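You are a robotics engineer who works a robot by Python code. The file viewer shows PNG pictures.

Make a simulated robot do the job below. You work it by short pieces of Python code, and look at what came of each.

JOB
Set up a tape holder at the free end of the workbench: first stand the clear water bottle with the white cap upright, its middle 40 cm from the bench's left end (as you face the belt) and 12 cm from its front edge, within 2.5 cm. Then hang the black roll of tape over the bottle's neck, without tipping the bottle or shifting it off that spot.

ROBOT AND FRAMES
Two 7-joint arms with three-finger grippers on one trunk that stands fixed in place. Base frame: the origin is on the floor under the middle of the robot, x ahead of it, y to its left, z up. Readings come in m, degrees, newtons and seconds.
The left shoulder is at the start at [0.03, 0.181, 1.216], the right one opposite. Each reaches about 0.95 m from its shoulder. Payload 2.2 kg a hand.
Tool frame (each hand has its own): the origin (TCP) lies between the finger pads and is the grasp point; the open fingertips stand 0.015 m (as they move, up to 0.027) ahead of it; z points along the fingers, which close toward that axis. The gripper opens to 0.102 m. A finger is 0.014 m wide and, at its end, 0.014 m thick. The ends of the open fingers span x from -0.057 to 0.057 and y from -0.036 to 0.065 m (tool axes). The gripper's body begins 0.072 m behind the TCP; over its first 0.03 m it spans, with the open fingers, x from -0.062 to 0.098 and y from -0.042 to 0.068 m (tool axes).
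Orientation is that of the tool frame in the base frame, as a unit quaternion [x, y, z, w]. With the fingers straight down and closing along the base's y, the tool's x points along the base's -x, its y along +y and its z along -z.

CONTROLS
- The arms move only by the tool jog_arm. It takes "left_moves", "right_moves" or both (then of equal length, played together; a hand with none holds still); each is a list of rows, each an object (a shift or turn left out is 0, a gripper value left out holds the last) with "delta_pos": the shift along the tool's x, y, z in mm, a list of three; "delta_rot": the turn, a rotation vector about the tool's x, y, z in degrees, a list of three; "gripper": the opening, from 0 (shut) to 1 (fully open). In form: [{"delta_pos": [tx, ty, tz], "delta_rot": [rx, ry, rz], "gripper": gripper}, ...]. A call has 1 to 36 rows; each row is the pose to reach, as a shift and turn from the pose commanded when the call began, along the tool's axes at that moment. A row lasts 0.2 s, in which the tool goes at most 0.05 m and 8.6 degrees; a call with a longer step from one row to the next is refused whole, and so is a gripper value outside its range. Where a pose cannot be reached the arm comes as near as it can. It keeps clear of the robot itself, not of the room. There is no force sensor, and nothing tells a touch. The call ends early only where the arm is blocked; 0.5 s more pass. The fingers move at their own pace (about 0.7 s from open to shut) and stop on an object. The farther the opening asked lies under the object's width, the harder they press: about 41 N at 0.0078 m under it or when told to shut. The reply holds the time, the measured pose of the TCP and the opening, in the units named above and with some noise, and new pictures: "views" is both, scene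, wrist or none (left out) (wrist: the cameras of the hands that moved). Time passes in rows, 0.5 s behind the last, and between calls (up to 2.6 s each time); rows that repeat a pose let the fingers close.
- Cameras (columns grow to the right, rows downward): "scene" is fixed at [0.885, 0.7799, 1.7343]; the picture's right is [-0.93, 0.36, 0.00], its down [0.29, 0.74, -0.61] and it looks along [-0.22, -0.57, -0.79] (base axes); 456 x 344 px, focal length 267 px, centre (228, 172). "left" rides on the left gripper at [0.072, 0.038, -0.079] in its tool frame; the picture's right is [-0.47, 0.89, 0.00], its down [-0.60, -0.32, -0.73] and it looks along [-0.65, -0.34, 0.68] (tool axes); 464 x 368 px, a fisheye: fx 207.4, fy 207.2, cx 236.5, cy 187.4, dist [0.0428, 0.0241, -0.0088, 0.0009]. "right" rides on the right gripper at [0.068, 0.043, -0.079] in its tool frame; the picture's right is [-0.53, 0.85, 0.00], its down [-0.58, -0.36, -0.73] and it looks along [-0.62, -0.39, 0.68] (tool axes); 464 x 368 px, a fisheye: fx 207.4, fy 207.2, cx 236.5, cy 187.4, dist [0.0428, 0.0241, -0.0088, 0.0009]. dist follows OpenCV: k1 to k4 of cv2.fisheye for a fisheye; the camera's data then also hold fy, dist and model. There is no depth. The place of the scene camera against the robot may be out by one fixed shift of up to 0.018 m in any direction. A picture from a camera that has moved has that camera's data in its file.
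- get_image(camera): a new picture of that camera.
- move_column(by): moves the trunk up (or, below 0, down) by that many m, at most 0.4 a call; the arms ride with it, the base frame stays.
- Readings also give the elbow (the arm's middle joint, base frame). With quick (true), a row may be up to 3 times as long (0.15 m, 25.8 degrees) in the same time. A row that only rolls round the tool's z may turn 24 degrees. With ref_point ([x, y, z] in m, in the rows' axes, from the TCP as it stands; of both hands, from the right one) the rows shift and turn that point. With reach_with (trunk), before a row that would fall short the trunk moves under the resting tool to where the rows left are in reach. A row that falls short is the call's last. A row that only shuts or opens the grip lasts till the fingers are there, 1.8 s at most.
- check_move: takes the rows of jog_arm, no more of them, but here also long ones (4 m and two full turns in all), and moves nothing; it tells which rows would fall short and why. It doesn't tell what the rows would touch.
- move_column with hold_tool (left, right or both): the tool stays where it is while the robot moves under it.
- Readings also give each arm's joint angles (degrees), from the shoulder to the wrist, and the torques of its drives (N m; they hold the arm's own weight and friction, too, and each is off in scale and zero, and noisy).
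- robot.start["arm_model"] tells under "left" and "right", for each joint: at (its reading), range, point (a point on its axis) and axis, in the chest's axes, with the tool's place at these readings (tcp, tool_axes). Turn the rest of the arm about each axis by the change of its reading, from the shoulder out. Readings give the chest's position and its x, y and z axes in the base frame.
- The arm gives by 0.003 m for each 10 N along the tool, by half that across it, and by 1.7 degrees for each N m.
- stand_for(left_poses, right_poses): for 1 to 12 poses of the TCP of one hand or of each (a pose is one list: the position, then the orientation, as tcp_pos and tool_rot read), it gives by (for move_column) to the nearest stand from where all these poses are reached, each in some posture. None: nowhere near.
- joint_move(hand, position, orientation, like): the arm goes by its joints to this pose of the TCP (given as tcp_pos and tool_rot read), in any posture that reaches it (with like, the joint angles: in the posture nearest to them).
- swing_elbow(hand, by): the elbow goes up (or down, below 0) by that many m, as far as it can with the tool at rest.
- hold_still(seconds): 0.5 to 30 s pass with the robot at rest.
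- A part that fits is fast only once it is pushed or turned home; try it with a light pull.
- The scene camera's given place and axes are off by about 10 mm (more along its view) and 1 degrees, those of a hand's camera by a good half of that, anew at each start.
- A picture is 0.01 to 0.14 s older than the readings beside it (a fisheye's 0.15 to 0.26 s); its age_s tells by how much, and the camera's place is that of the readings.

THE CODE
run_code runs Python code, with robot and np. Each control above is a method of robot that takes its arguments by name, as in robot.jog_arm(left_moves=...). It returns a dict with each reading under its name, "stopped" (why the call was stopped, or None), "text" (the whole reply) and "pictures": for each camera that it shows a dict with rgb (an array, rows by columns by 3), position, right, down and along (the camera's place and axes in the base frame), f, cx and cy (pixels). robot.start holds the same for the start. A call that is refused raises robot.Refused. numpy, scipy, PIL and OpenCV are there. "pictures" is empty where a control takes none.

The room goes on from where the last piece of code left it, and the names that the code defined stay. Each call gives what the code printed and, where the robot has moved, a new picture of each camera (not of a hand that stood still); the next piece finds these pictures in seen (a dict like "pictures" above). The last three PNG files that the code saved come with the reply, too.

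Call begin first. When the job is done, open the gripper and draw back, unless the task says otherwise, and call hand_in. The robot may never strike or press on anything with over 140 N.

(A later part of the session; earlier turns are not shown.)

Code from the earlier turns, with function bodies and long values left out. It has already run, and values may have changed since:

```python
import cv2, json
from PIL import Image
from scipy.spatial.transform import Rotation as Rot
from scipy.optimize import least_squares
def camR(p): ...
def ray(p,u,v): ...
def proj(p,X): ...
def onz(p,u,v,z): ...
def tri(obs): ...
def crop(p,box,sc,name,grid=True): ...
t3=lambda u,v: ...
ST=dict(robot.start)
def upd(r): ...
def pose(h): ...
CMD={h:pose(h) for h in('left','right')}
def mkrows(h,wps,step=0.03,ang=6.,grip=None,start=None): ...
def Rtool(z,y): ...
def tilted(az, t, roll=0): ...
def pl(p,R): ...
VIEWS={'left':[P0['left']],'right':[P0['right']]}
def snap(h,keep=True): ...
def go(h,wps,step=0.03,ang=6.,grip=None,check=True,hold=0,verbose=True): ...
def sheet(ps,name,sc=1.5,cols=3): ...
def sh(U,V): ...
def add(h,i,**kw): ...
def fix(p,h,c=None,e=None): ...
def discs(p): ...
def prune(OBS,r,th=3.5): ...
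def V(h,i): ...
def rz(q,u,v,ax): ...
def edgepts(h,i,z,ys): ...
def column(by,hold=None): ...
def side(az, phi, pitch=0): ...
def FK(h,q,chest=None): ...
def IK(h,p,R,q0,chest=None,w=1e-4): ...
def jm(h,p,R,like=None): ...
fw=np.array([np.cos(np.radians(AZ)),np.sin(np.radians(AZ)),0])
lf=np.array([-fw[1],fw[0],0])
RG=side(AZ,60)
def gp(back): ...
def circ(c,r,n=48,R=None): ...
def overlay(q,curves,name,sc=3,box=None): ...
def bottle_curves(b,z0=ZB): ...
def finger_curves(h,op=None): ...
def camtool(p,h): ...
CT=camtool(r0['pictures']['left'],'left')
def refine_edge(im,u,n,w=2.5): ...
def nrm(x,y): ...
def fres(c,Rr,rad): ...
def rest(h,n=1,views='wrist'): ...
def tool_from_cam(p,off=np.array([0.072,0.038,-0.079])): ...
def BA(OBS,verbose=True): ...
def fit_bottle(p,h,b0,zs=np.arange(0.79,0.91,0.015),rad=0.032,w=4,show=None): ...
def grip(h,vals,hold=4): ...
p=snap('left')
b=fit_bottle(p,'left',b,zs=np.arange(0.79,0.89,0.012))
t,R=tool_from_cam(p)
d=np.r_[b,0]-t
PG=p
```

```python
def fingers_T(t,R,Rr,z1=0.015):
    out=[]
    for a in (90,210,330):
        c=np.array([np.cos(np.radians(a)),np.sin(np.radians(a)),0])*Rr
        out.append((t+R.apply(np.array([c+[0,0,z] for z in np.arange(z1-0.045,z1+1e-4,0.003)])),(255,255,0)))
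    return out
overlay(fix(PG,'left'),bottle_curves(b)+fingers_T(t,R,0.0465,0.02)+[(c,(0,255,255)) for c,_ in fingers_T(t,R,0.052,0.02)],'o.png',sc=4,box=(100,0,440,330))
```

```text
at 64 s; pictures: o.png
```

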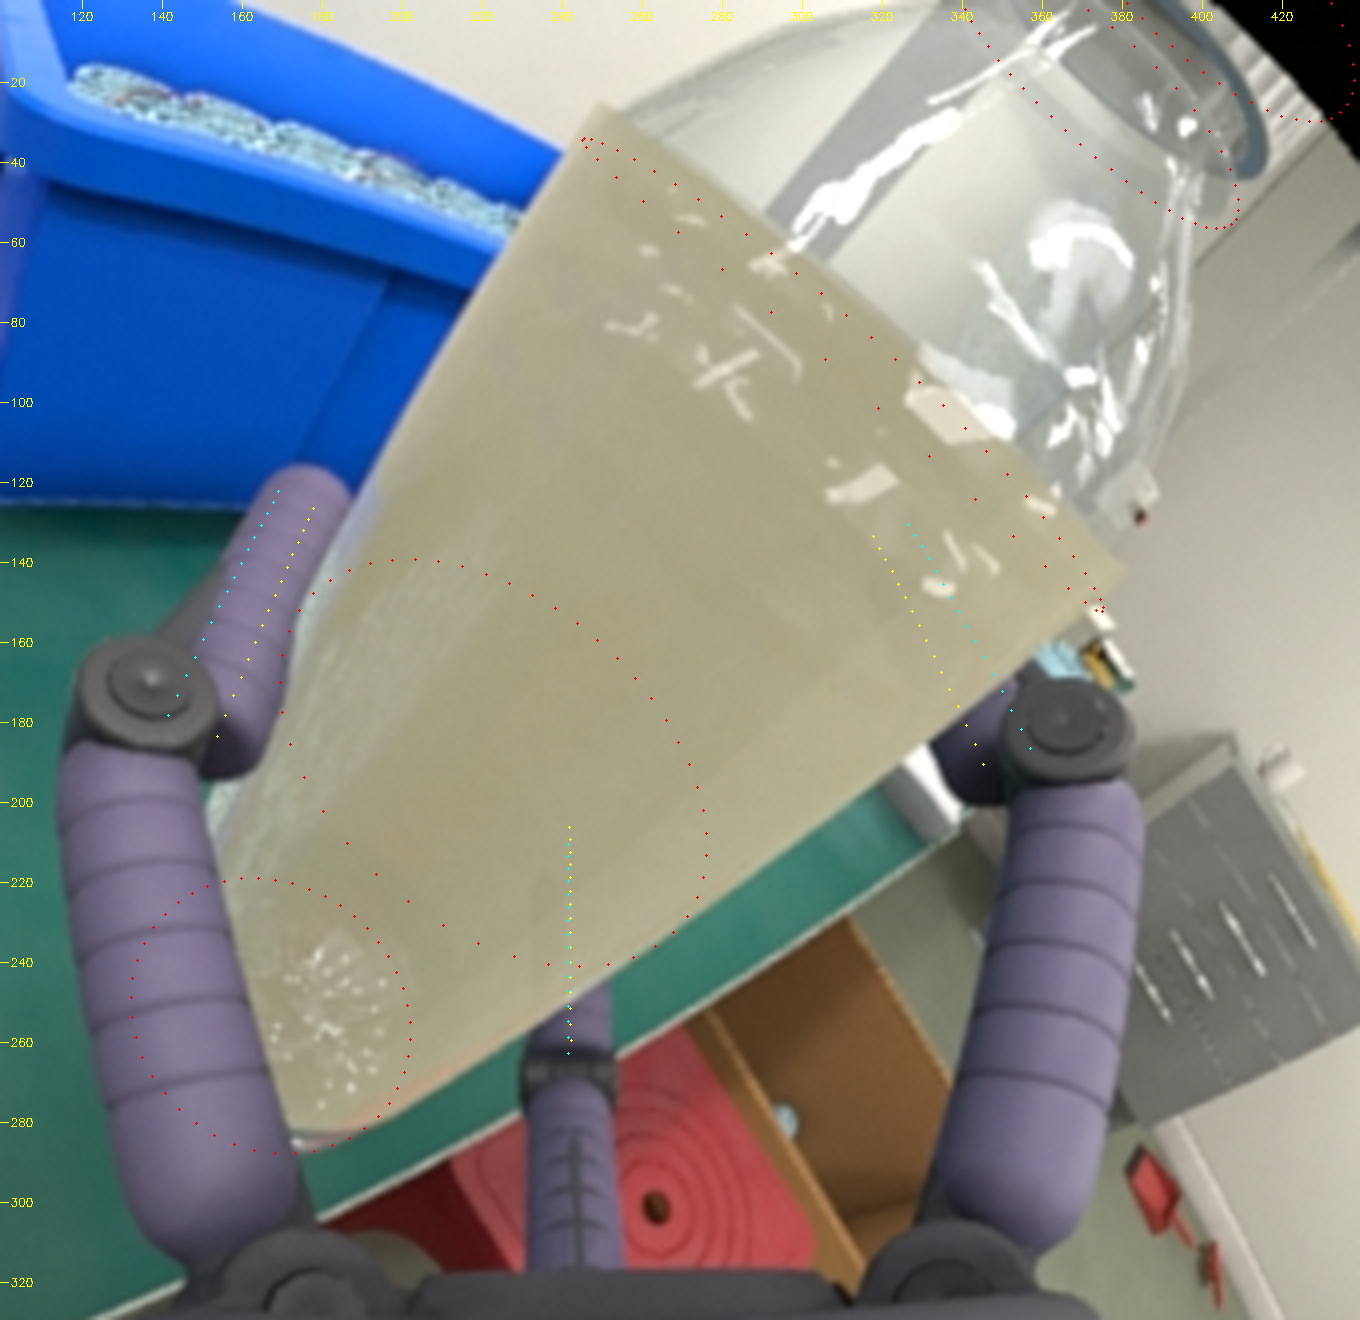

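```python
grip('left',[0.74],hold=3)
grip('left',[0.70],hold=3)
p=snap('left'); b=fit_bottle(p,'left',b,zs=np.arange(0.82,0.91,0.012)); t,R=tool_from_cam(p); d=np.r_[b,0]-t
print(b,'ahead',d@fw,'left',d@lf); print(ST['left_joint torques']); PG=p
```

```text
opening 0.0772 None [ 0.6923 -0.3406  0.8609]
opening 0.0754 None [ 0.6936 -0.3421  0.8612]
edge angles [21.17 22.86 21.38 21.55 21.36 21.47 21.49 21.53] [-22.42 -22.35 -22.18 -22.14 -21.99 -21.93 -21.78 -21.69]
[ 0.6947 -0.3304] ahead -0.003435992349900716 left 0.010236399113411678
[-5.7, -22.81, -12.21, -5.26, 0.0, -1.02, -0.3]
at 66 s; pictures: scene, left
```

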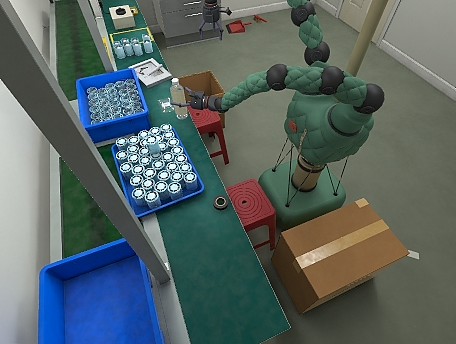

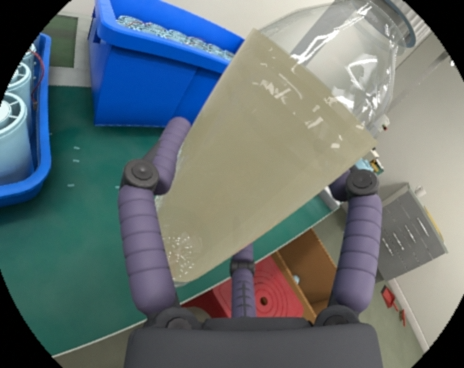

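```python
go('left',(CMD['left'][0]+[0,0,0.03],RG),step=0.006,hold=3)
p=snap('left'); t,R=tool_from_cam(p); b=fit_bottle(p,'left',b,zs=np.arange(0.85,0.94,0.012));  d=np.r_[b,0]-t
print(b,'ahead',d@fw,'left',d@lf); print(ST['left_joint torques'])
pr=snap('right',False)
sheet([PG,p],'o.png',1.5,2); crop(pr,(300,140,420,290),6,'r.png')
```

```text
left at [ 0.693  -0.3399  0.8898] err mm [ 1.272   0.8362 -0.2   ] deg 0.34 open 0.0754
edge angles [21.64 21.16 21.37 21.13 21.63 21.74 21.71 22.04] [-21.78 -21.72 -21.71 -21.63 -21.55 -21.5  -21.33 -21.37]
[ 0.6959 -0.3298] ahead -0.0028938325252733446 left 0.009741478851521742
[-7.46, -25.39, -14.61, -6.71, -0.4, -2.01, -0.08]
at 68 s; pictures: scene, left, o.png, r.png
```

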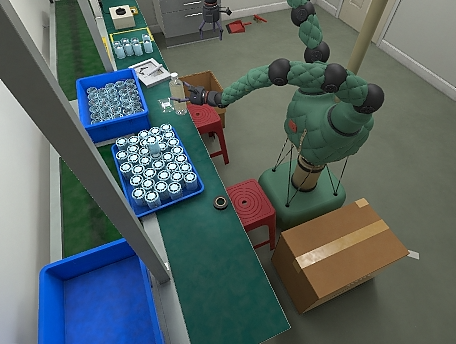

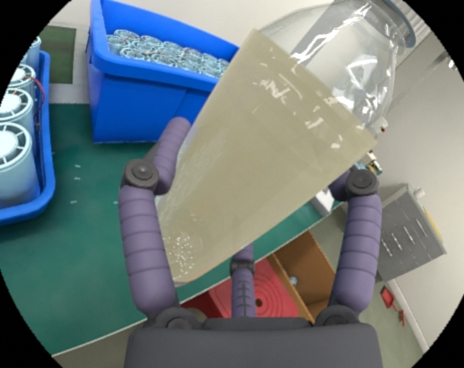

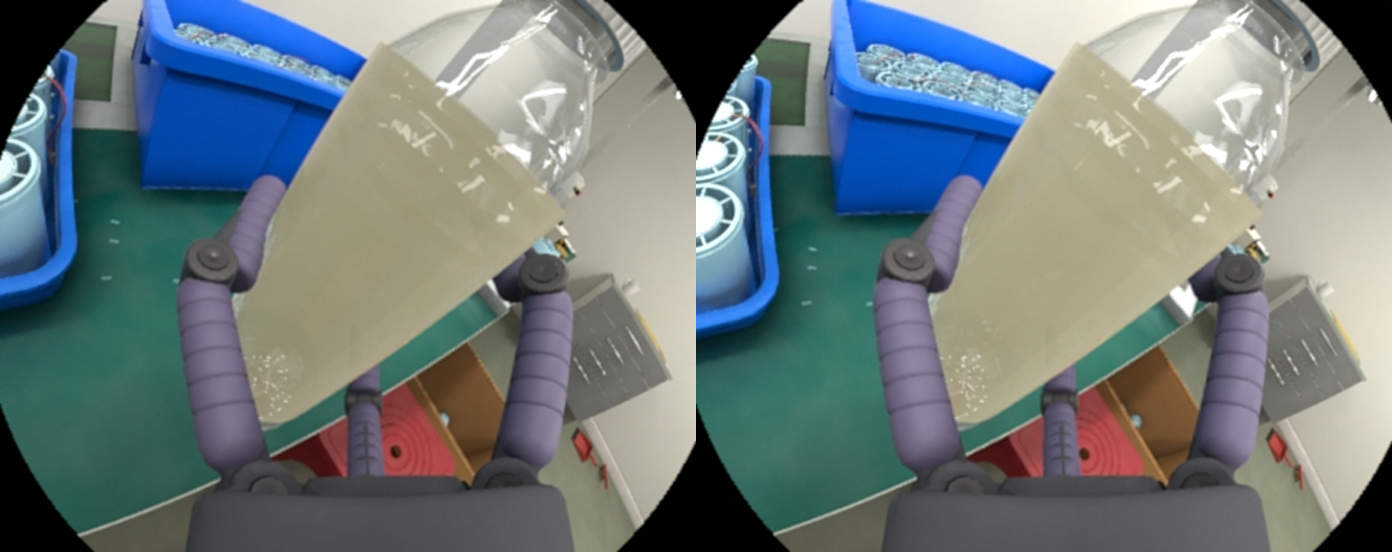

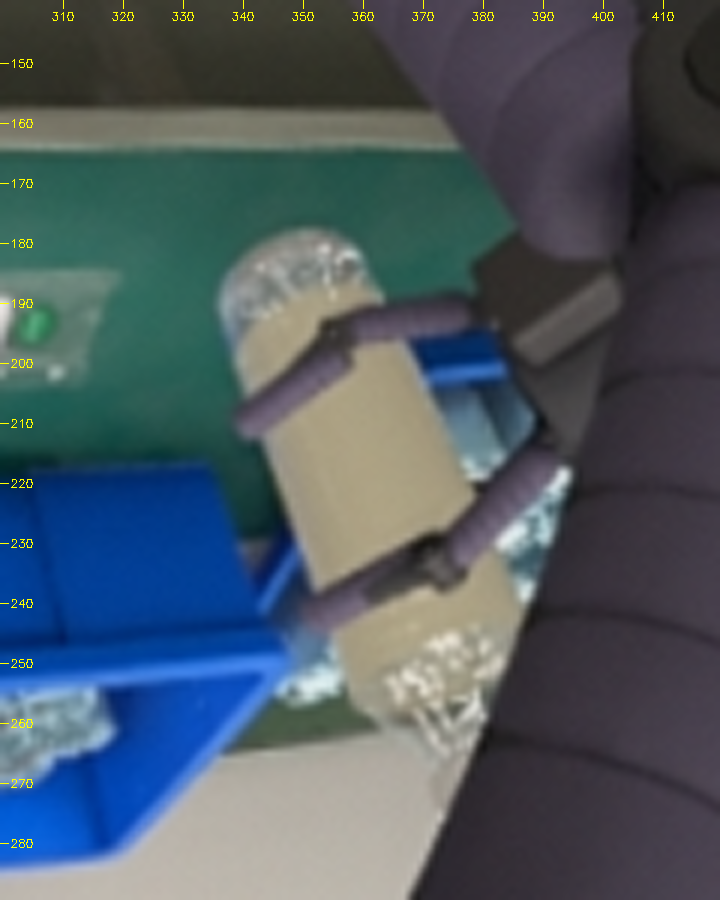

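```python
def fl(az):
    f=np.array([np.cos(np.radians(az)),np.sin(np.radians(az)),0]); return f,np.array([-f[1],f[0],0])
go('left',[([0.685,-0.335,0.98],RG),([0.67,-0.15,0.98],side(-27,60)),([0.67,0.05,0.98],side(-11,60))],step=0.02,ang=3)
AZ2=13; f2,l2=fl(AZ2); RP=side(AZ2,60)
GOAL=np.array([0.653+0.12,0.7545-0.40])
PP=np.r_[GOAL,0.86]+0.003*f2-0.010*l2
go('left',[([0.71,0.27,0.97],side(7,60)),(PP+[0,0,0.08],RP),(PP+[0,0,0.03],RP)],step=0.016,ang=3,hold=3)
p=snap('left'); t,R=tool_from_cam(p); b=fit_bottle(p,'left',GOAL,zs=np.arange(0.85,0.94,0.012));  d=np.r_[b,0]-t
print(b,GOAL,'ahead',d@f2,'left',d@l2,'t',t); print(ST['left_joint torques'])
sheet([PG,p],'o.png',1.5,2)
```

```text
left at [0.6695 0.0518 0.9814] err mm [-0.5  1.8  1.4] deg 0.25 open 0.0754
left at [0.7791 0.3463 0.8909] err mm [0.9274 0.8688 0.9   ] deg 0.24 open 0.0754
edge angles [21.76 20.87 20.9  21.   21.67 21.74 21.68 21.62] [-21.55 -21.54 -21.58 -21.56 -21.53 -21.5  -21.45 -21.46]
[0.7742 0.3551] [0.773  0.3545] ahead -0.002976963022653795 left 0.009630597616561966 t [0.7793 0.3464 0.8889]
[-7.77, -22.83, -12.86, -5.58, -0.39, -1.9, -0.15]
at 79 s; pictures: scene, left, o.png
```

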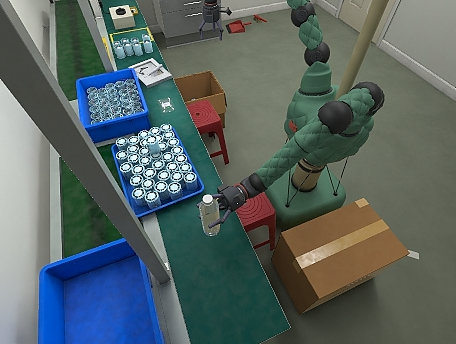

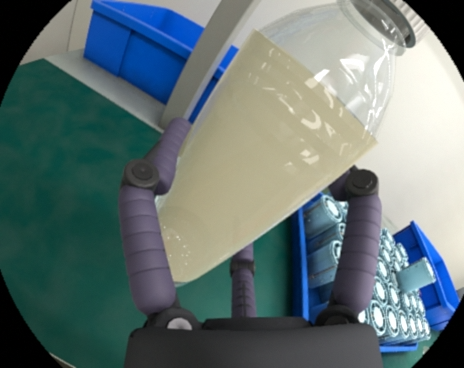

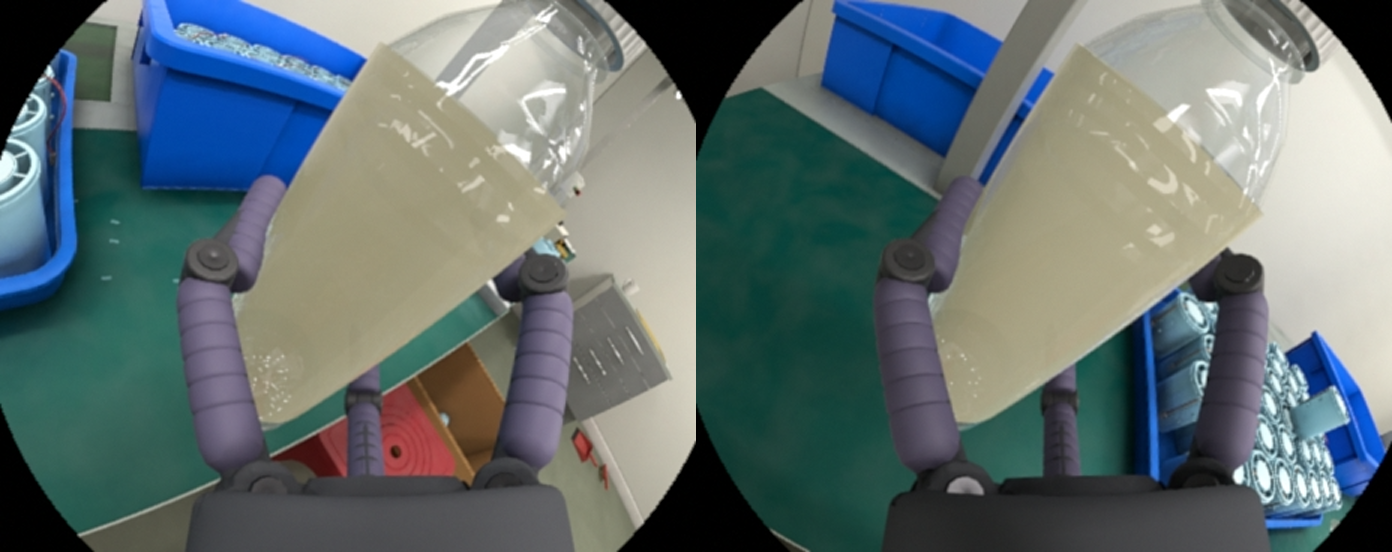

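```python
PP=PP+[-0.001,-0.0005,0]
for dz in (0.012,0.006,0.003,0.001,-0.0005):
    go('left',(PP+[0,0,dz],RP),step=0.005,hold=2,verbose=False); print(dz,pose('left')[0],ST['left_joint torques'])
```

```text
0.012 [0.7773 0.3433 0.8724] [-7.45, -23.01, -12.4, -5.03, -0.42, -2.05, -0.09]
0.006 [0.7771 0.3458 0.8663] [-7.73, -21.92, -12.48, -5.4, -0.39, -1.9, -0.07]
0.003 [0.7761 0.3462 0.8635] [-7.45, -22.49, -12.79, -5.2, -0.48, -1.97, 0.0]
0.001 [0.7771 0.346  0.8618] [-7.49, -23.12, -12.44, -5.11, -0.46, -1.92, -0.08]
-0.0005 [0.777  0.3458 0.8615] [-7.28, -20.08, -11.05, -4.35, -0.21, -0.93, -0.07]
at 84 s; pictures: scene, left
```

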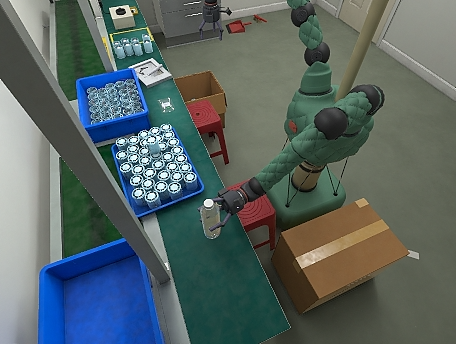

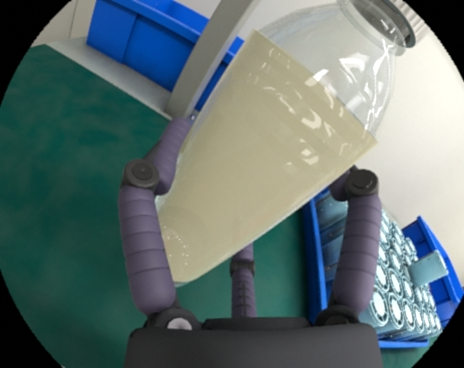

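```python
p0=CMD['left'][0]
grip('left',[0.74,0.78,0.82],hold=3)
go('left',(p0-0.001*l2,RP),grip=0.9,hold=3)
go('left',(p0-0.002*l2,RP),grip=1.0,hold=3)
go('left',(p0-0.0035*l2,RP),hold=2)
p=snap('left'); t,R=tool_from_cam(p); b=fit_bottle(p,'left',GOAL,zs=np.arange(0.80,0.90,0.012));  d=np.r_[b,0]-t
print(b,GOAL,'ahead',d@f2,'left',d@l2,'t',t); print(ST['left_joint torques'])
```

```text
opening 0.0816 None [0.7774 0.3452 0.8595]
left at [0.7783 0.3434 0.8583] err mm [ 0.9024 -0.5568 -1.2   ] deg 0.41 open 0.0891
left at [0.7776 0.3429 0.8605] err mm [-0.0225 -0.0824  1.    ] deg 0.33 open 0.0991
left at [0.7769 0.341  0.86  ] err mm [-1.0599 -0.5209  0.5   ] deg 0.33 open 0.0991
edge angles [23.45 22.92 22.97 22.99 22.17 22.43 22.27 22.18 22.38] [-22.35 -22.31 -22.4  -22.34 -22.37 -22.36 -22.32 -22.35 -22.35]
[0.7699 0.3546] [0.773  0.3545] ahead -0.0045143682209606096 left 0.014028626812443401 t [0.7775 0.3419 0.8591]
[-7.67, -22.69, -11.9, -4.77, -0.3, -1.72, -0.08]
at 88 s; pictures: scene, left
```

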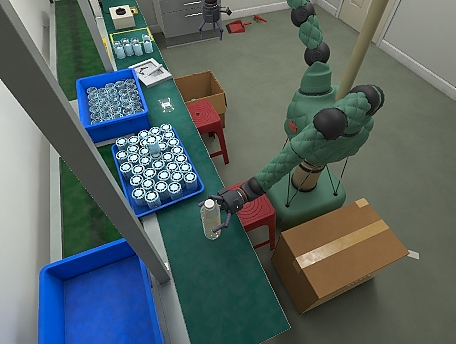

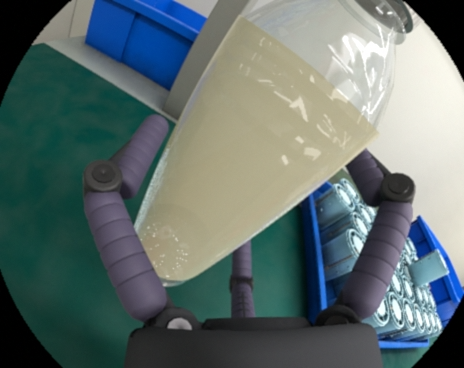

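```python
p0=CMD['left'][0]
go('left',(p0-0.05*f2,RP),step=0.007)
go('left',(p0-0.11*f2+[0,0,0.01],RP),step=0.015,hold=2)
p=snap('left'); b=fit_bottle(p,'left',b,zs=np.arange(0.79,0.91,0.012)); print(b)
go('left',(p0-0.10*f2+[0,0,0.11],RP),step=0.02,hold=2)
p=snap('left'); b=fit_bottle(p,'left',b,zs=np.arange(0.79,0.91,0.012)); print(b)
overlay(fix(p,'left'),bottle_curves(b),'o.png')
```

```text
left at [0.7285 0.331  0.8598] err mm [-0.7414  0.7267  0.3   ] deg 0.33 open 0.0991
left at [0.6707 0.3162 0.8704] err mm [-0.0792 -0.5762  0.9   ] deg 0.33 open 0.0991
edge angles [9.94 9.94 9.94 9.96 9.96 9.96 9.97 9.99 9.97 9.96] [-9.97 -9.96 -9.94 -9.96 -9.96 -9.94 -9.96 -9.96 -9.94 -9.88]
[0.765  0.3567]
left at [0.6792 0.3194 0.9686] err mm [-1.3229  0.3742 -0.9   ] deg 0.37 open 0.0991
edge angles [10.47 10.52 10.58 10.51 10.52 10.5  10.52 10.47 10.44 10.43] [-10.59 -10.57 -10.57 -10.55 -10.53 -10.49 -10.5  -10.48 -10.46 -10.48]
[0.7652 0.3557]
at 93 s; pictures: scene, left, o.png
```

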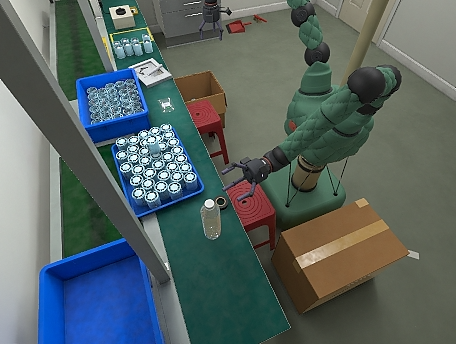

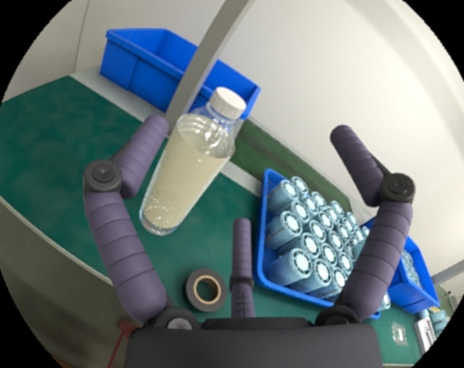

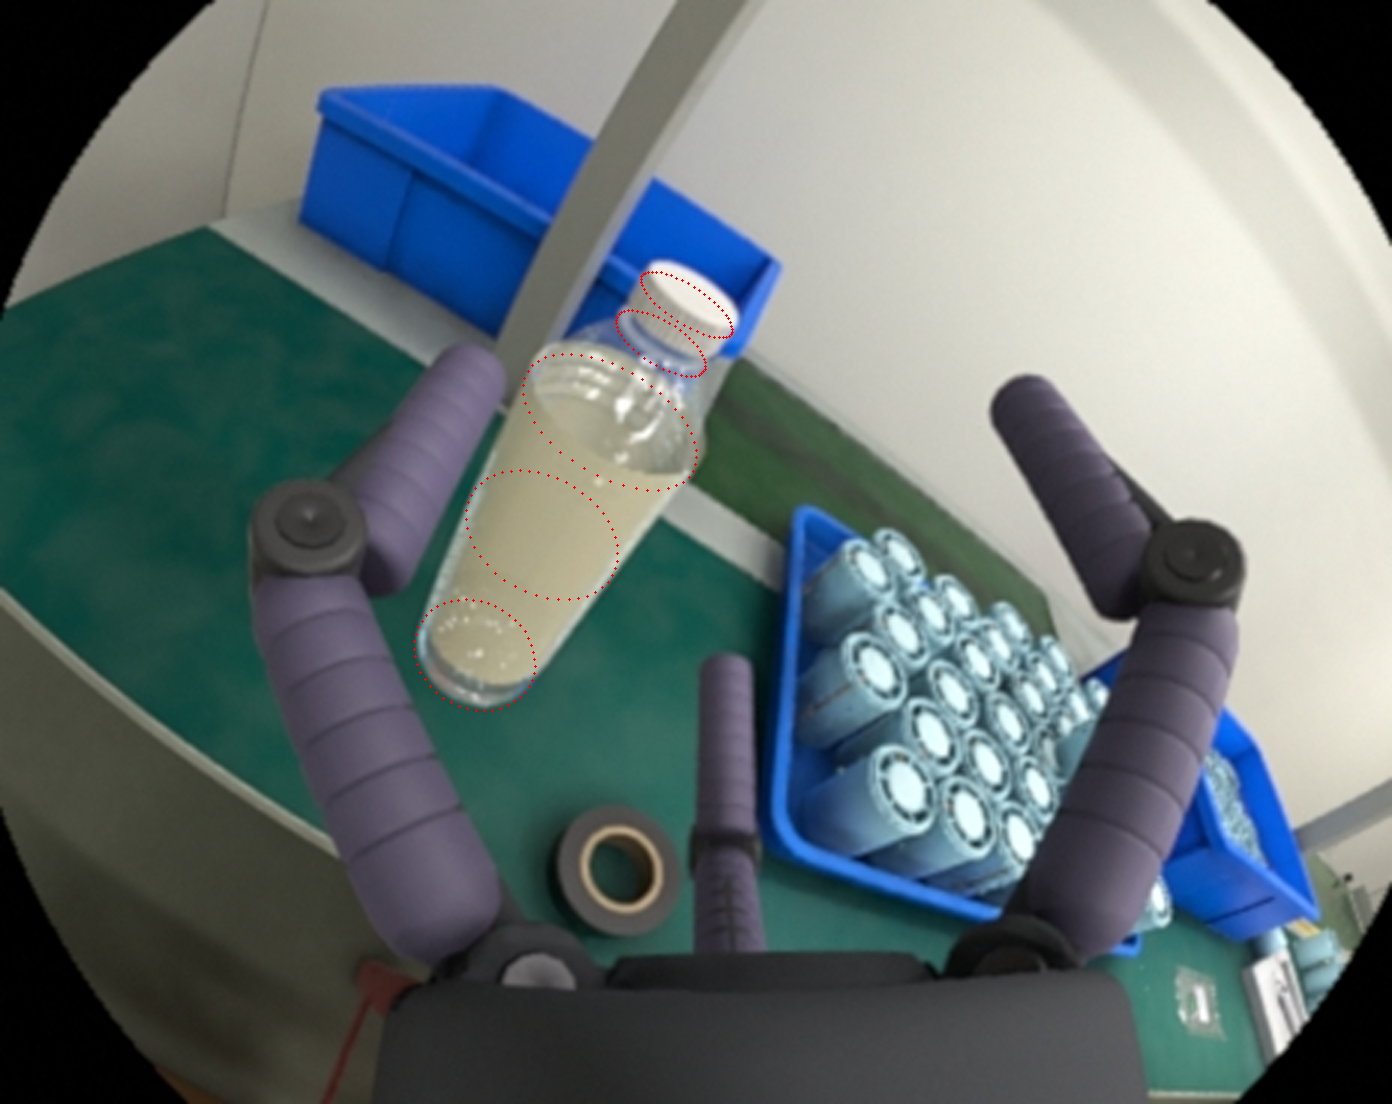

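```python
BOT2=np.array([0.769,0.356]); TAPE=np.array([0.6967,0.2516,0.7645])
PIN=np.array([0,-0.0225,0.011])  # pinch point in the tool frame
def tp(c,R,pin=None): return np.array(c)-R.apply(PIN if pin is None else pin)
print(ST['chest position'],ST['left_joint angles'])
for cz in (1.035,1.135):
  for pitch in (20,25,30,35):
    q=ST['left_joint angles']; out=[]
    for c,az in (([0.65,0.25,0.85],7),([0.697,0.252,0.762],7),([0.69,0.25,0.9],7),([0.69,0.28,1.02],10),([0.769,0.356,1.02],13),([0.769,0.356,0.955],13)):
        R=side(az,90,pitch); q,e=IK('left',tp(c,R),R,q,chest=np.array([0.003,0,cz])); out.append(np.round(q[4:]).astype(int).tolist()+[round(e,3)])
    print(cz,pitch,out)
print(side(0,90,25).apply([0,0,1]),side(0,90,25).apply([0,1,0]))
```

```text
[0.0029, -0.0016, 1.0347] [13.7, 25.4, 24.6, 103.4, -1.4, -68.2, -139.0]
1.035 20 [[5, -54, -112, np.float64(0.0)], [1, -55, -111, np.float64(0.0)], [10, -44, -116, np.float64(0.0)], [24, -32, -128, np.float64(0.0)], [25, -22, -131, np.float64(0.0)], [15, -28, -122, np.float64(0.0)]]
1.035 25 [[9, -47, -115, np.float64(0.0)], [5, -48, -113, np.float64(0.0)], [15, -38, -120, np.float64(0.0)], [35, -26, -138, np.float64(0.0)], [43, -17, -148, np.float64(0.0)], [26, -21, -132, np.float64(0.0)]]
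1.035 30 [[14, -39, -119, np.float64(0.0)], [9, -40, -116, np.float64(0.0)], [23, -30, -127, np.float64(0.0)], [52, -21, -154, np.float64(0.0)], [67, -14, -171, np.float64(0.002)], [42, -17, -148, np.float64(0.0)]]
1.035 35 [[21, -31, -125, np.float64(0.0)], [15, -33, -121, np.float64(0.0)], [34, -24, -137, np.float64(0.0)], [70, -19, -171, np.float64(0.002)], [67, -14, -171, np.float64(0.026)], [67, -14, -171, np.float64(0.004)]]
1.135 20 [[-1, -61, -111, np.float64(0.0)], [-3, -58, -110, np.float64(0.0)], [3, -52, -112, np.float64(0.0)], [12, -42, -118, np.float64(0.0)], [11, -30, -119, np.float64(0.0)], [6, -36, -114, np.float64(0.0)]]
1.135 25 [[3, -55, -112, np.float64(0.0)], [0, -52, -111, np.float64(0.0)], [7, -46, -114, np.float64(0.0)], [18, -35, -122, np.float64(0.0)], [20, -24, -126, np.float64(0.0)], [12, -29, -119, np.float64(0.0)]]
1.135 30 [[6, -47, -114, np.float64(0.0)], [4, -45, -113, np.float64(0.0)], [12, -39, -118, np.float64(0.0)], [27, -28, -130, np.float64(0.0)], [35, -18, -140, np.float64(0.0)], [22, -22, -128, np.float64(0.0)]]
1.135 35 [[11, -40, -118, np.float64(0.0)], [8, -39, -117, np.float64(0.0)], [19, -32, -123, np.float64(0.0)], [40, -23, -142, np.float64(0.0)], [59, -14, -164, np.float64(0.0)], [38, -16, -144, np.float64(0.0)]]
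[ 0.9063  0.     -0.4226] [ 0.4226 -0.      0.9063]
at 93 s; pictures: none, as the robot has not moved
```

```python
go('left',(CMD['left'][0]-0.03*f2,RP))
column(0.10)
n=len(VIEWS['left'])
for c,az,ph in (([0.73,0.35,1.03],13,90),([0.769,0.356,1.02],13,90),([0.75,0.26,1.02],10,120),([0.64,0.24,0.93],7,90),([0.655,0.245,0.83],7,90)):
    R=side(az,ph,25)
    if go('left',(tp(c,R),R),step=0.025,ang=5,hold=3): snap('left')
sheet(VIEWS['left'][n:],'l.png',1.5,2); print(n)
```

```text
left at [0.6492 0.31   0.9691] err mm [-2.0918 -2.2772 -0.4   ] deg 0.33 open 0.0991
column None [0.003, -0.001, 1.1344] [-0.22, 0.32]
left at [0.7287 0.349  1.0536] err mm [-0.8513 -0.8964 -1.4407] deg 0.40 open 0.0991
left at [0.7669 0.3562 1.044 ] err mm [-1.6513  0.3036 -1.0407] deg 0.40 open 0.0991
left at [0.745  0.27   1.0439] err mm [-1.3384 -0.7779  1.5913] deg 0.33 open 0.0991
left at [0.6372 0.2398 0.9554] err mm [-2.343  -0.1439  0.3593] deg 0.64 open 0.0991
left at [0.6519 0.2449 0.8539] err mm [-2.643  -0.0439 -1.1407] deg 0.57 open 0.0991
20
at 106 s; pictures: scene, right, left, l.png
```

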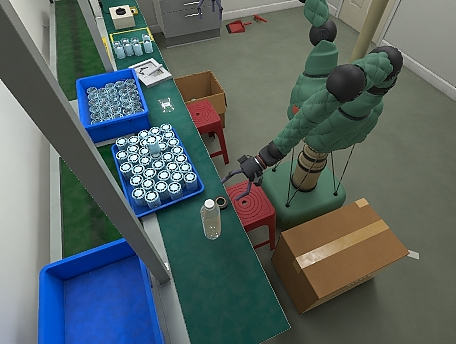

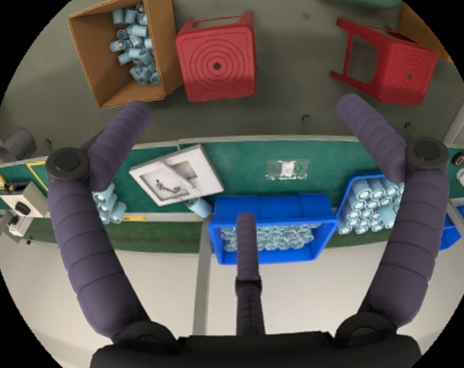

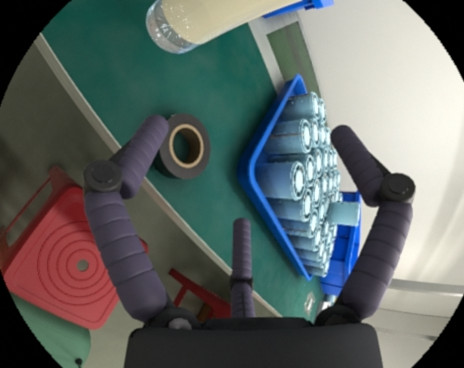

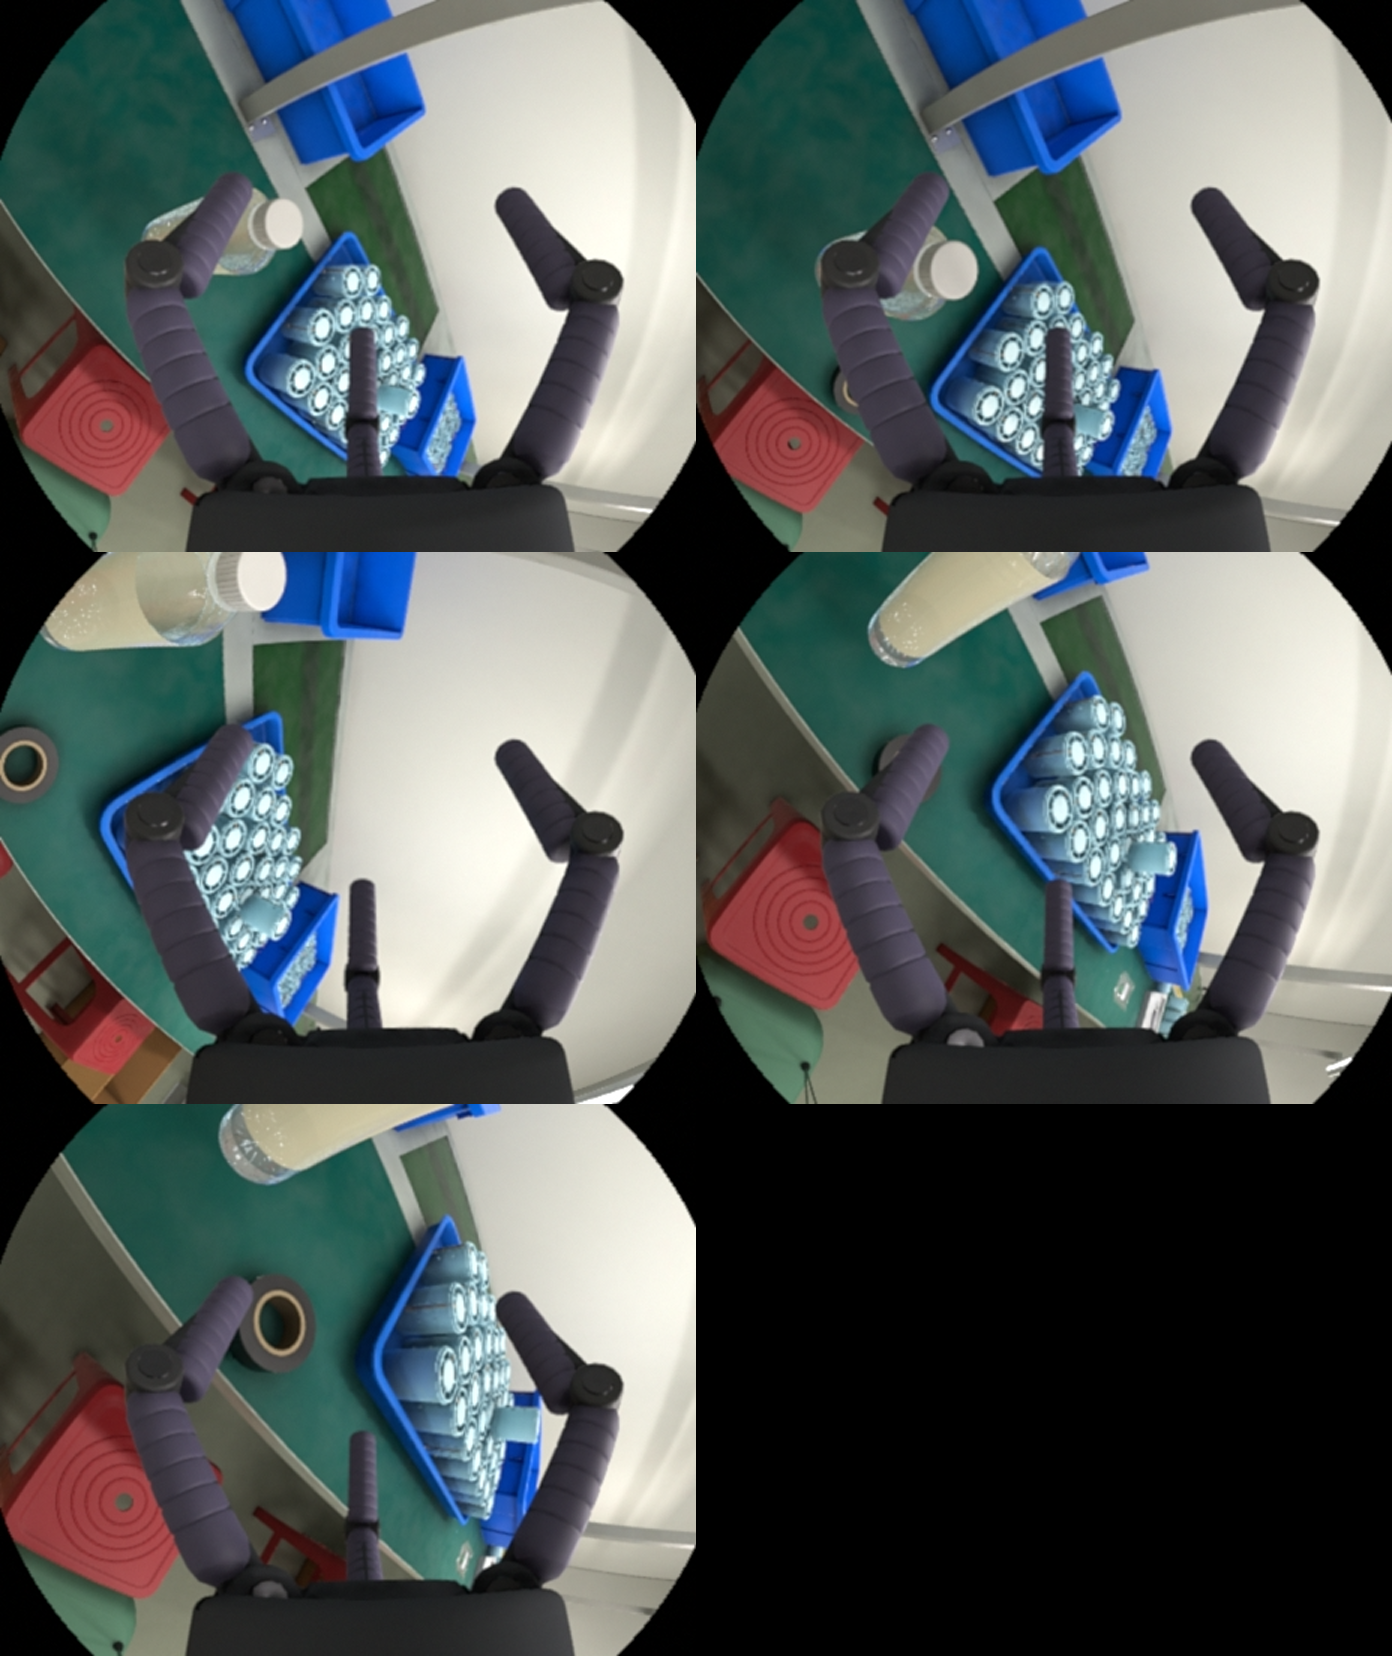

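```python
def radial(q,c,r0,r1,angs,R=None,n=60):
    rs=np.linspace(r0,r1,n); R=R or Rot.identity()
    P=np.array([np.array(c)+R.apply(np.c_[rs*np.cos(a),rs*np.sin(a),0*rs]) for a in angs])
    uv=proj(q,P).astype(np.float32)
    return rs,uv,cv2.remap(q['rgb'].astype(np.float32),uv[...,0],uv[...,1],cv2.INTER_CUBIC)
def core_pts(q,c,R=None,w=0.007):
    angs=np.radians(np.arange(0,360,10)); rs,uv,C=radial(q,c,0.019-w,0.019+w,angs,R); mid=[];inn=[];out=[]
    for U,col in zip(uv,C):
        if U.min()<2 or U[:,0].max()>461 or U[:,1].max()>365: continue
        g=col[:,0]+col[:,1]-0.5*col[:,2]; k=g.argmax()
        if k<6 or k>53 or col[k,0]-col[k,2]<18: continue
        li=(g[k]+g[:k].min())/2; lo=(g[k]+g[k:].min())/2
        i=k
        while i>0 and g[i]>li: i-=1
        j=k
        while j<59 and g[j]>lo: j+=1
        fi=i+(li-g[i])/(g[i+1]-g[i]); fj=j-1+(g[j-1]-lo)/(g[j-1]-g[j])
        at=lambda f:np.array([np.interp(f,np.arange(60),U[:,0]),np.interp(f,np.arange(60),U[:,1])])
        inn.append(at(fi)); out.append(at(fj)); mid.append(at((fi+fj)/2))
    return np.array(inn),np.array(mid),np.array(out)
def circ_res(q,pts,c,r,R=None):
    R=R or Rot.identity(); nz=R.apply([0,0,1]); out=[]
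    for u in pts:
        o,d=ray(q,*u); X=o+d*((c-o)@nz)/(d@nz); out.append(np.linalg.norm(X-c)-r)
    return np.array(out)
def fit_circ(data,c0,r0,fixr=False,fixz=False):
    def un(x): return np.r_[x[:2],c0[2] if fixz else x[2]],(r0 if fixr else x[3])
    f=lambda x:np.concatenate([circ_res(q,p,*un(x)) for q,p in data])*1000
    s_=least_squares(f,np.r_[c0,r0],loss='soft_l1',f_scale=0.3,x_scale=0.001); return (*un(s_.x),float(np.median(abs(s_.fun))))
data=[];c=TAPE.copy()
for i in (1,5,6,7,19,22,24):
    q=V('left',i); cc=c.copy()
    for it in range(2):
        inn,mid,out=core_pts(q,cc); cc,rm,e=fit_circ([(q,mid)],c,0.019,fixz=True)
    print(i,len(mid),cc,'mid r %.4f'%rm,'in %.4f out %.4f'%(fit_circ([(q,inn)],c,0.017,fixz=True)[1],fit_circ([(q,out)],c,0.021,fixz=True)[1]),round(e,2)); data.append((q,mid))
print(fit_circ(data,c,0.019)); TD=data
a=crop(VIEWS['left'][20],(160,122,215,177),10,None); b_=crop(VIEWS['left'][21],(138,150,193,205),10,None); c_=crop(VIEWS['left'][22],(135,0,190+0,55),10,None); d_=crop(VIEWS['left'][19],(200,75,255,130),10,None)
Image.fromarray(np.vstack([np.hstack([a,b_]),np.hstack([c_,d_])])).save('c.png'); crop(VIEWS['left'][24],(145,105,220,185),12,'t.png')
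```

```text
1 36 [0.6973 0.2522 0.7645] mid r 0.0188 in 0.0158 out 0.0219 0.04
5 36 [0.6962 0.2495 0.7645] mid r 0.0189 in 0.0165 out 0.0214 0.06
6 36 [0.6964 0.2536 0.7645] mid r 0.0189 in 0.0163 out 0.0216 0.05
7 36 [0.6982 0.2511 0.7645] mid r 0.0189 in 0.0165 out 0.0214 0.05
19 36 [0.6961 0.2471 0.7645] mid r 0.0191 in 0.0169 out 0.0212 0.06
22 26 [0.6972 0.2482 0.7645] mid r 0.0190 in 0.0171 out 0.0210 0.03
24 36 [0.6968 0.25   0.7645] mid r 0.0190 in 0.0171 out 0.0209 0.03
(array([0.6948, 0.2511, 0.7689]), np.float64(0.01871204106745549), 0.41474469812443837)
at 106 s; pictures: c.png, t.png
```

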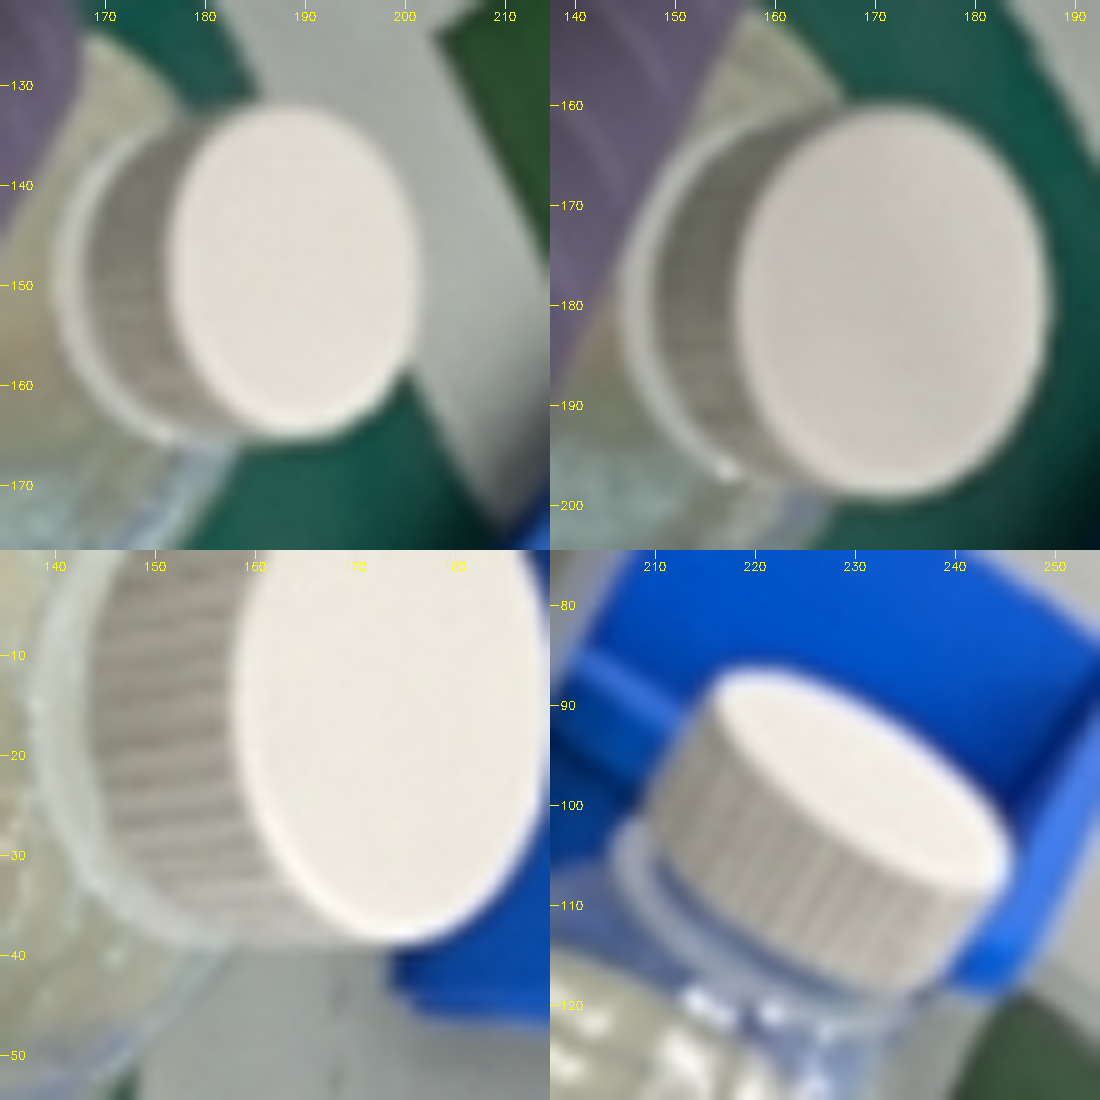

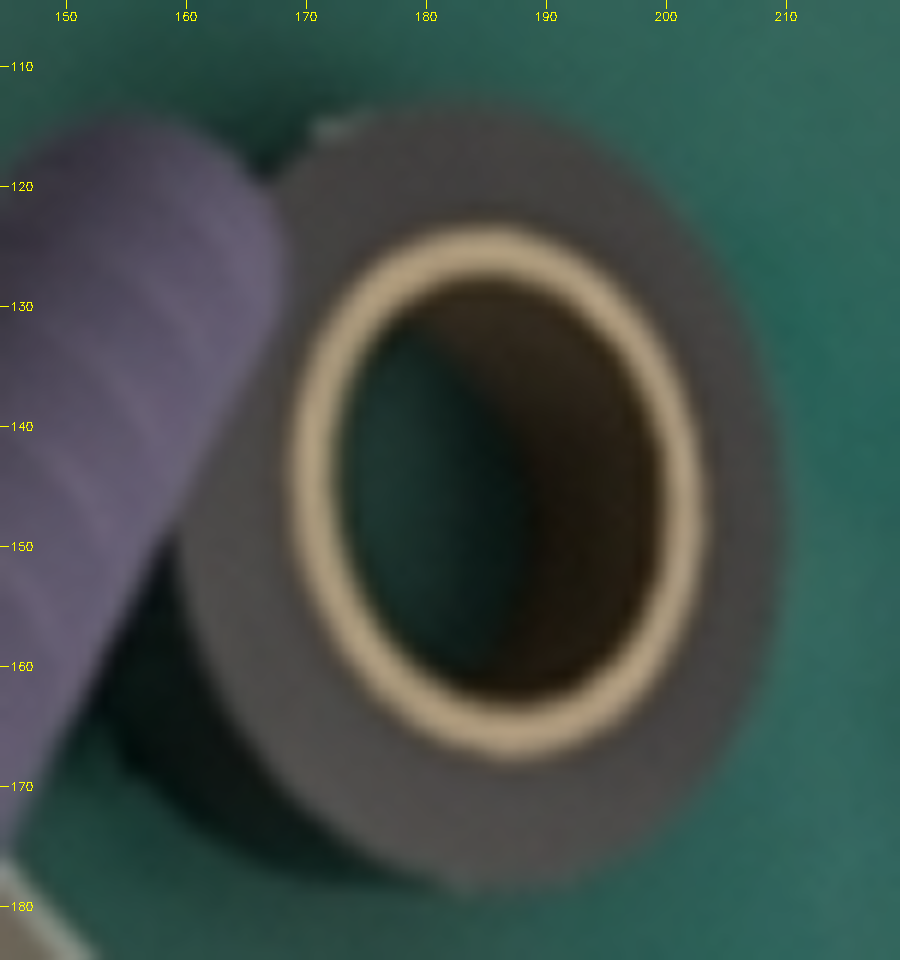

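```python
def cap_pts(q,c,r=0.0152,w=0.0035):
    angs=np.radians(np.arange(0,360,8)); rs,uv,C=radial(q,c,r-w,r+w,angs); pts=[]
    for U,col in zip(uv,C):
        if U.min()<2 or U[:,0].max()>461 or U[:,1].max()>365: continue
        g=-np.gradient(col.sum(1)); g=np.convolve(g,np.ones(5)/5,'same'); k=g.argmax()
        if k<5 or k>54 or col[:8].mean()<150 or col[:8].mean()-col[-8:].mean()<20: continue
        g2=np.maximum(g-0.5*g[k],0); f=np.arange(60)@g2/g2.sum()
        pts.append([np.interp(f,np.arange(60),U[:,0]),np.interp(f,np.arange(60),U[:,1])])
    return np.array(pts)
c0,_=tri([(V('left',20),188.5,148.5),(V('left',21),172,179.7),(V('left',22),173.8,15),(V('left',19),230.7,97.3)]); print(c0,_)
data=[]
for i,u in ((19,(230.7,97.3)),(20,(188.5,148.5)),(21,(172,179.7)),(22,(173.8,15))):
    q=V('left',i); cc=onz(q,*u,c0[2])
    for it in range(3):
        pts=cap_pts(q,cc); cc,rm,e=fit_circ([(q,pts)],cc,0.015,fixz=True)
    print(i,len(pts),cc,rm,e); data.append((q,pts))
CAPC,CAPR,e=fit_circ(data,c0,0.015); print(CAPC,CAPR,e)
q=V('left',24); ct,rm,e=fit_circ([TD[-1]],np.array([0.695,0.251,0.768]),0.019,fixz=True); print(ct,rm)
inn,mid,out=core_pts(q,ct); print('in',fit_circ([(q,inn)],ct,0.017,fixz=True)[1])
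print('OD r',circ_res(q,[(210.3,148),(183,112.8),(187,179),(159.5,149),(200,120)],ct,0))
for h in(0.016,0.018,0.02): print(h,circ_res(q,[(189,147),(187,138),(187,155)],ct-[0,0,h],0),circ_res(q,[(154,166),(161,174.3),(170,177.7)],ct-[0,0,h],0))
q=V('left',19); cc=fit_circ([data[0]],CAPC,CAPR,fixz=True)[0]
print('flange',rz(q,205.3,104.5,cc)[:2],rz(q,235.5,121,cc)[:2],'cap bottom',rz(q,209,100,cc)[:2],rz(q,238.5,117,cc)[:2])
```

```text
[0.7684 0.3571 0.9715] [0.0016688302911454314, 0.0007366532440049454, 0.0018273113999356066, 0.000945921802304377]
19 45 [0.77   0.3557 0.9715] 0.01614724039247212 0.33556227861698124
20 45 [0.768  0.3579 0.9715] 0.015207984699579359 0.13369321409895107
21 45 [0.7679 0.3571 0.9715] 0.015134260549756253 0.07765209701252052
22 29 [0.7725 0.3572 0.9715] 0.015857215786586547 0.08888545436442838
[0.7677 0.3573 0.9723] 0.015293358534989504 0.685337497207207
[0.6943 0.2514 0.768 ] 0.01859431793331841
in 0.0167413505472665
OD r [0.031  0.0307 0.0312 0.0302 0.0316]
0.016 [0.0159 0.0168 0.0149] [0.0318 0.0321 0.0309]
0.018 [0.0176 0.0184 0.0163] [0.0308 0.0314 0.0306]
0.02 [0.0193 0.0199 0.0177] [0.0299 0.0307 0.0303]
flange (np.float64(0.016264050179299855), np.float64(0.9533255856959814)) (np.float64(0.01523784349780298), np.float64(0.9557263631844974)) cap bottom (np.float64(0.015472912641211136), np.float64(0.9589807146652856)) (np.float64(0.015303348998427798), np.float64(0.9607155570216444))
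at 106 s; pictures: none, as the robot has not moved
```

```python
grip('left',[0.72],hold=4); p72=snap('left',False)
grip('left',[0.85],hold=4); p85=snap('left',False)
QT=fix(CT,'left')
def capsule_sil(Rr,ztip,rad=0.007):
    out=[]
    for a in (90,210,330):
        c=np.array([np.cos(np.radians(a))*Rr,np.sin(np.radians(a))*Rr,ztip-rad]); v=c-QT['position']; v/=np.linalg.norm(v)
        out.append((circ(c,rad,24,Rtool(v,[0,1,0])),(255,255,0)))
        c2=c-[0,0,0.025]; v=c2-QT['position']; v/=np.linalg.norm(v); out.append((circ(c2,rad,24,Rtool(v,[0,1,0])),(0,255,255)))
    return out
def ovT(p,curves,name,sc=5,box=(130,100,380,270)):
    q=dict(QT); q['rgb']=p['rgb']; overlay(q,curves,name,sc,box)
ovT(p72,capsule_sil(0.0367+0.007,0.023),'a.png'); ovT(p85,capsule_sil(0.04335+0.007,0.0195),'b.png'); ovT(VIEWS['left'][24],capsule_sil(0.058,0.015),'c.png')
```

```text
opening 0.0717 None [0.652  0.2445 0.8544]
opening 0.085 None [0.6516 0.2449 0.8535]
at 109 s; pictures: scene, left, a.png, b.png, c.png
```

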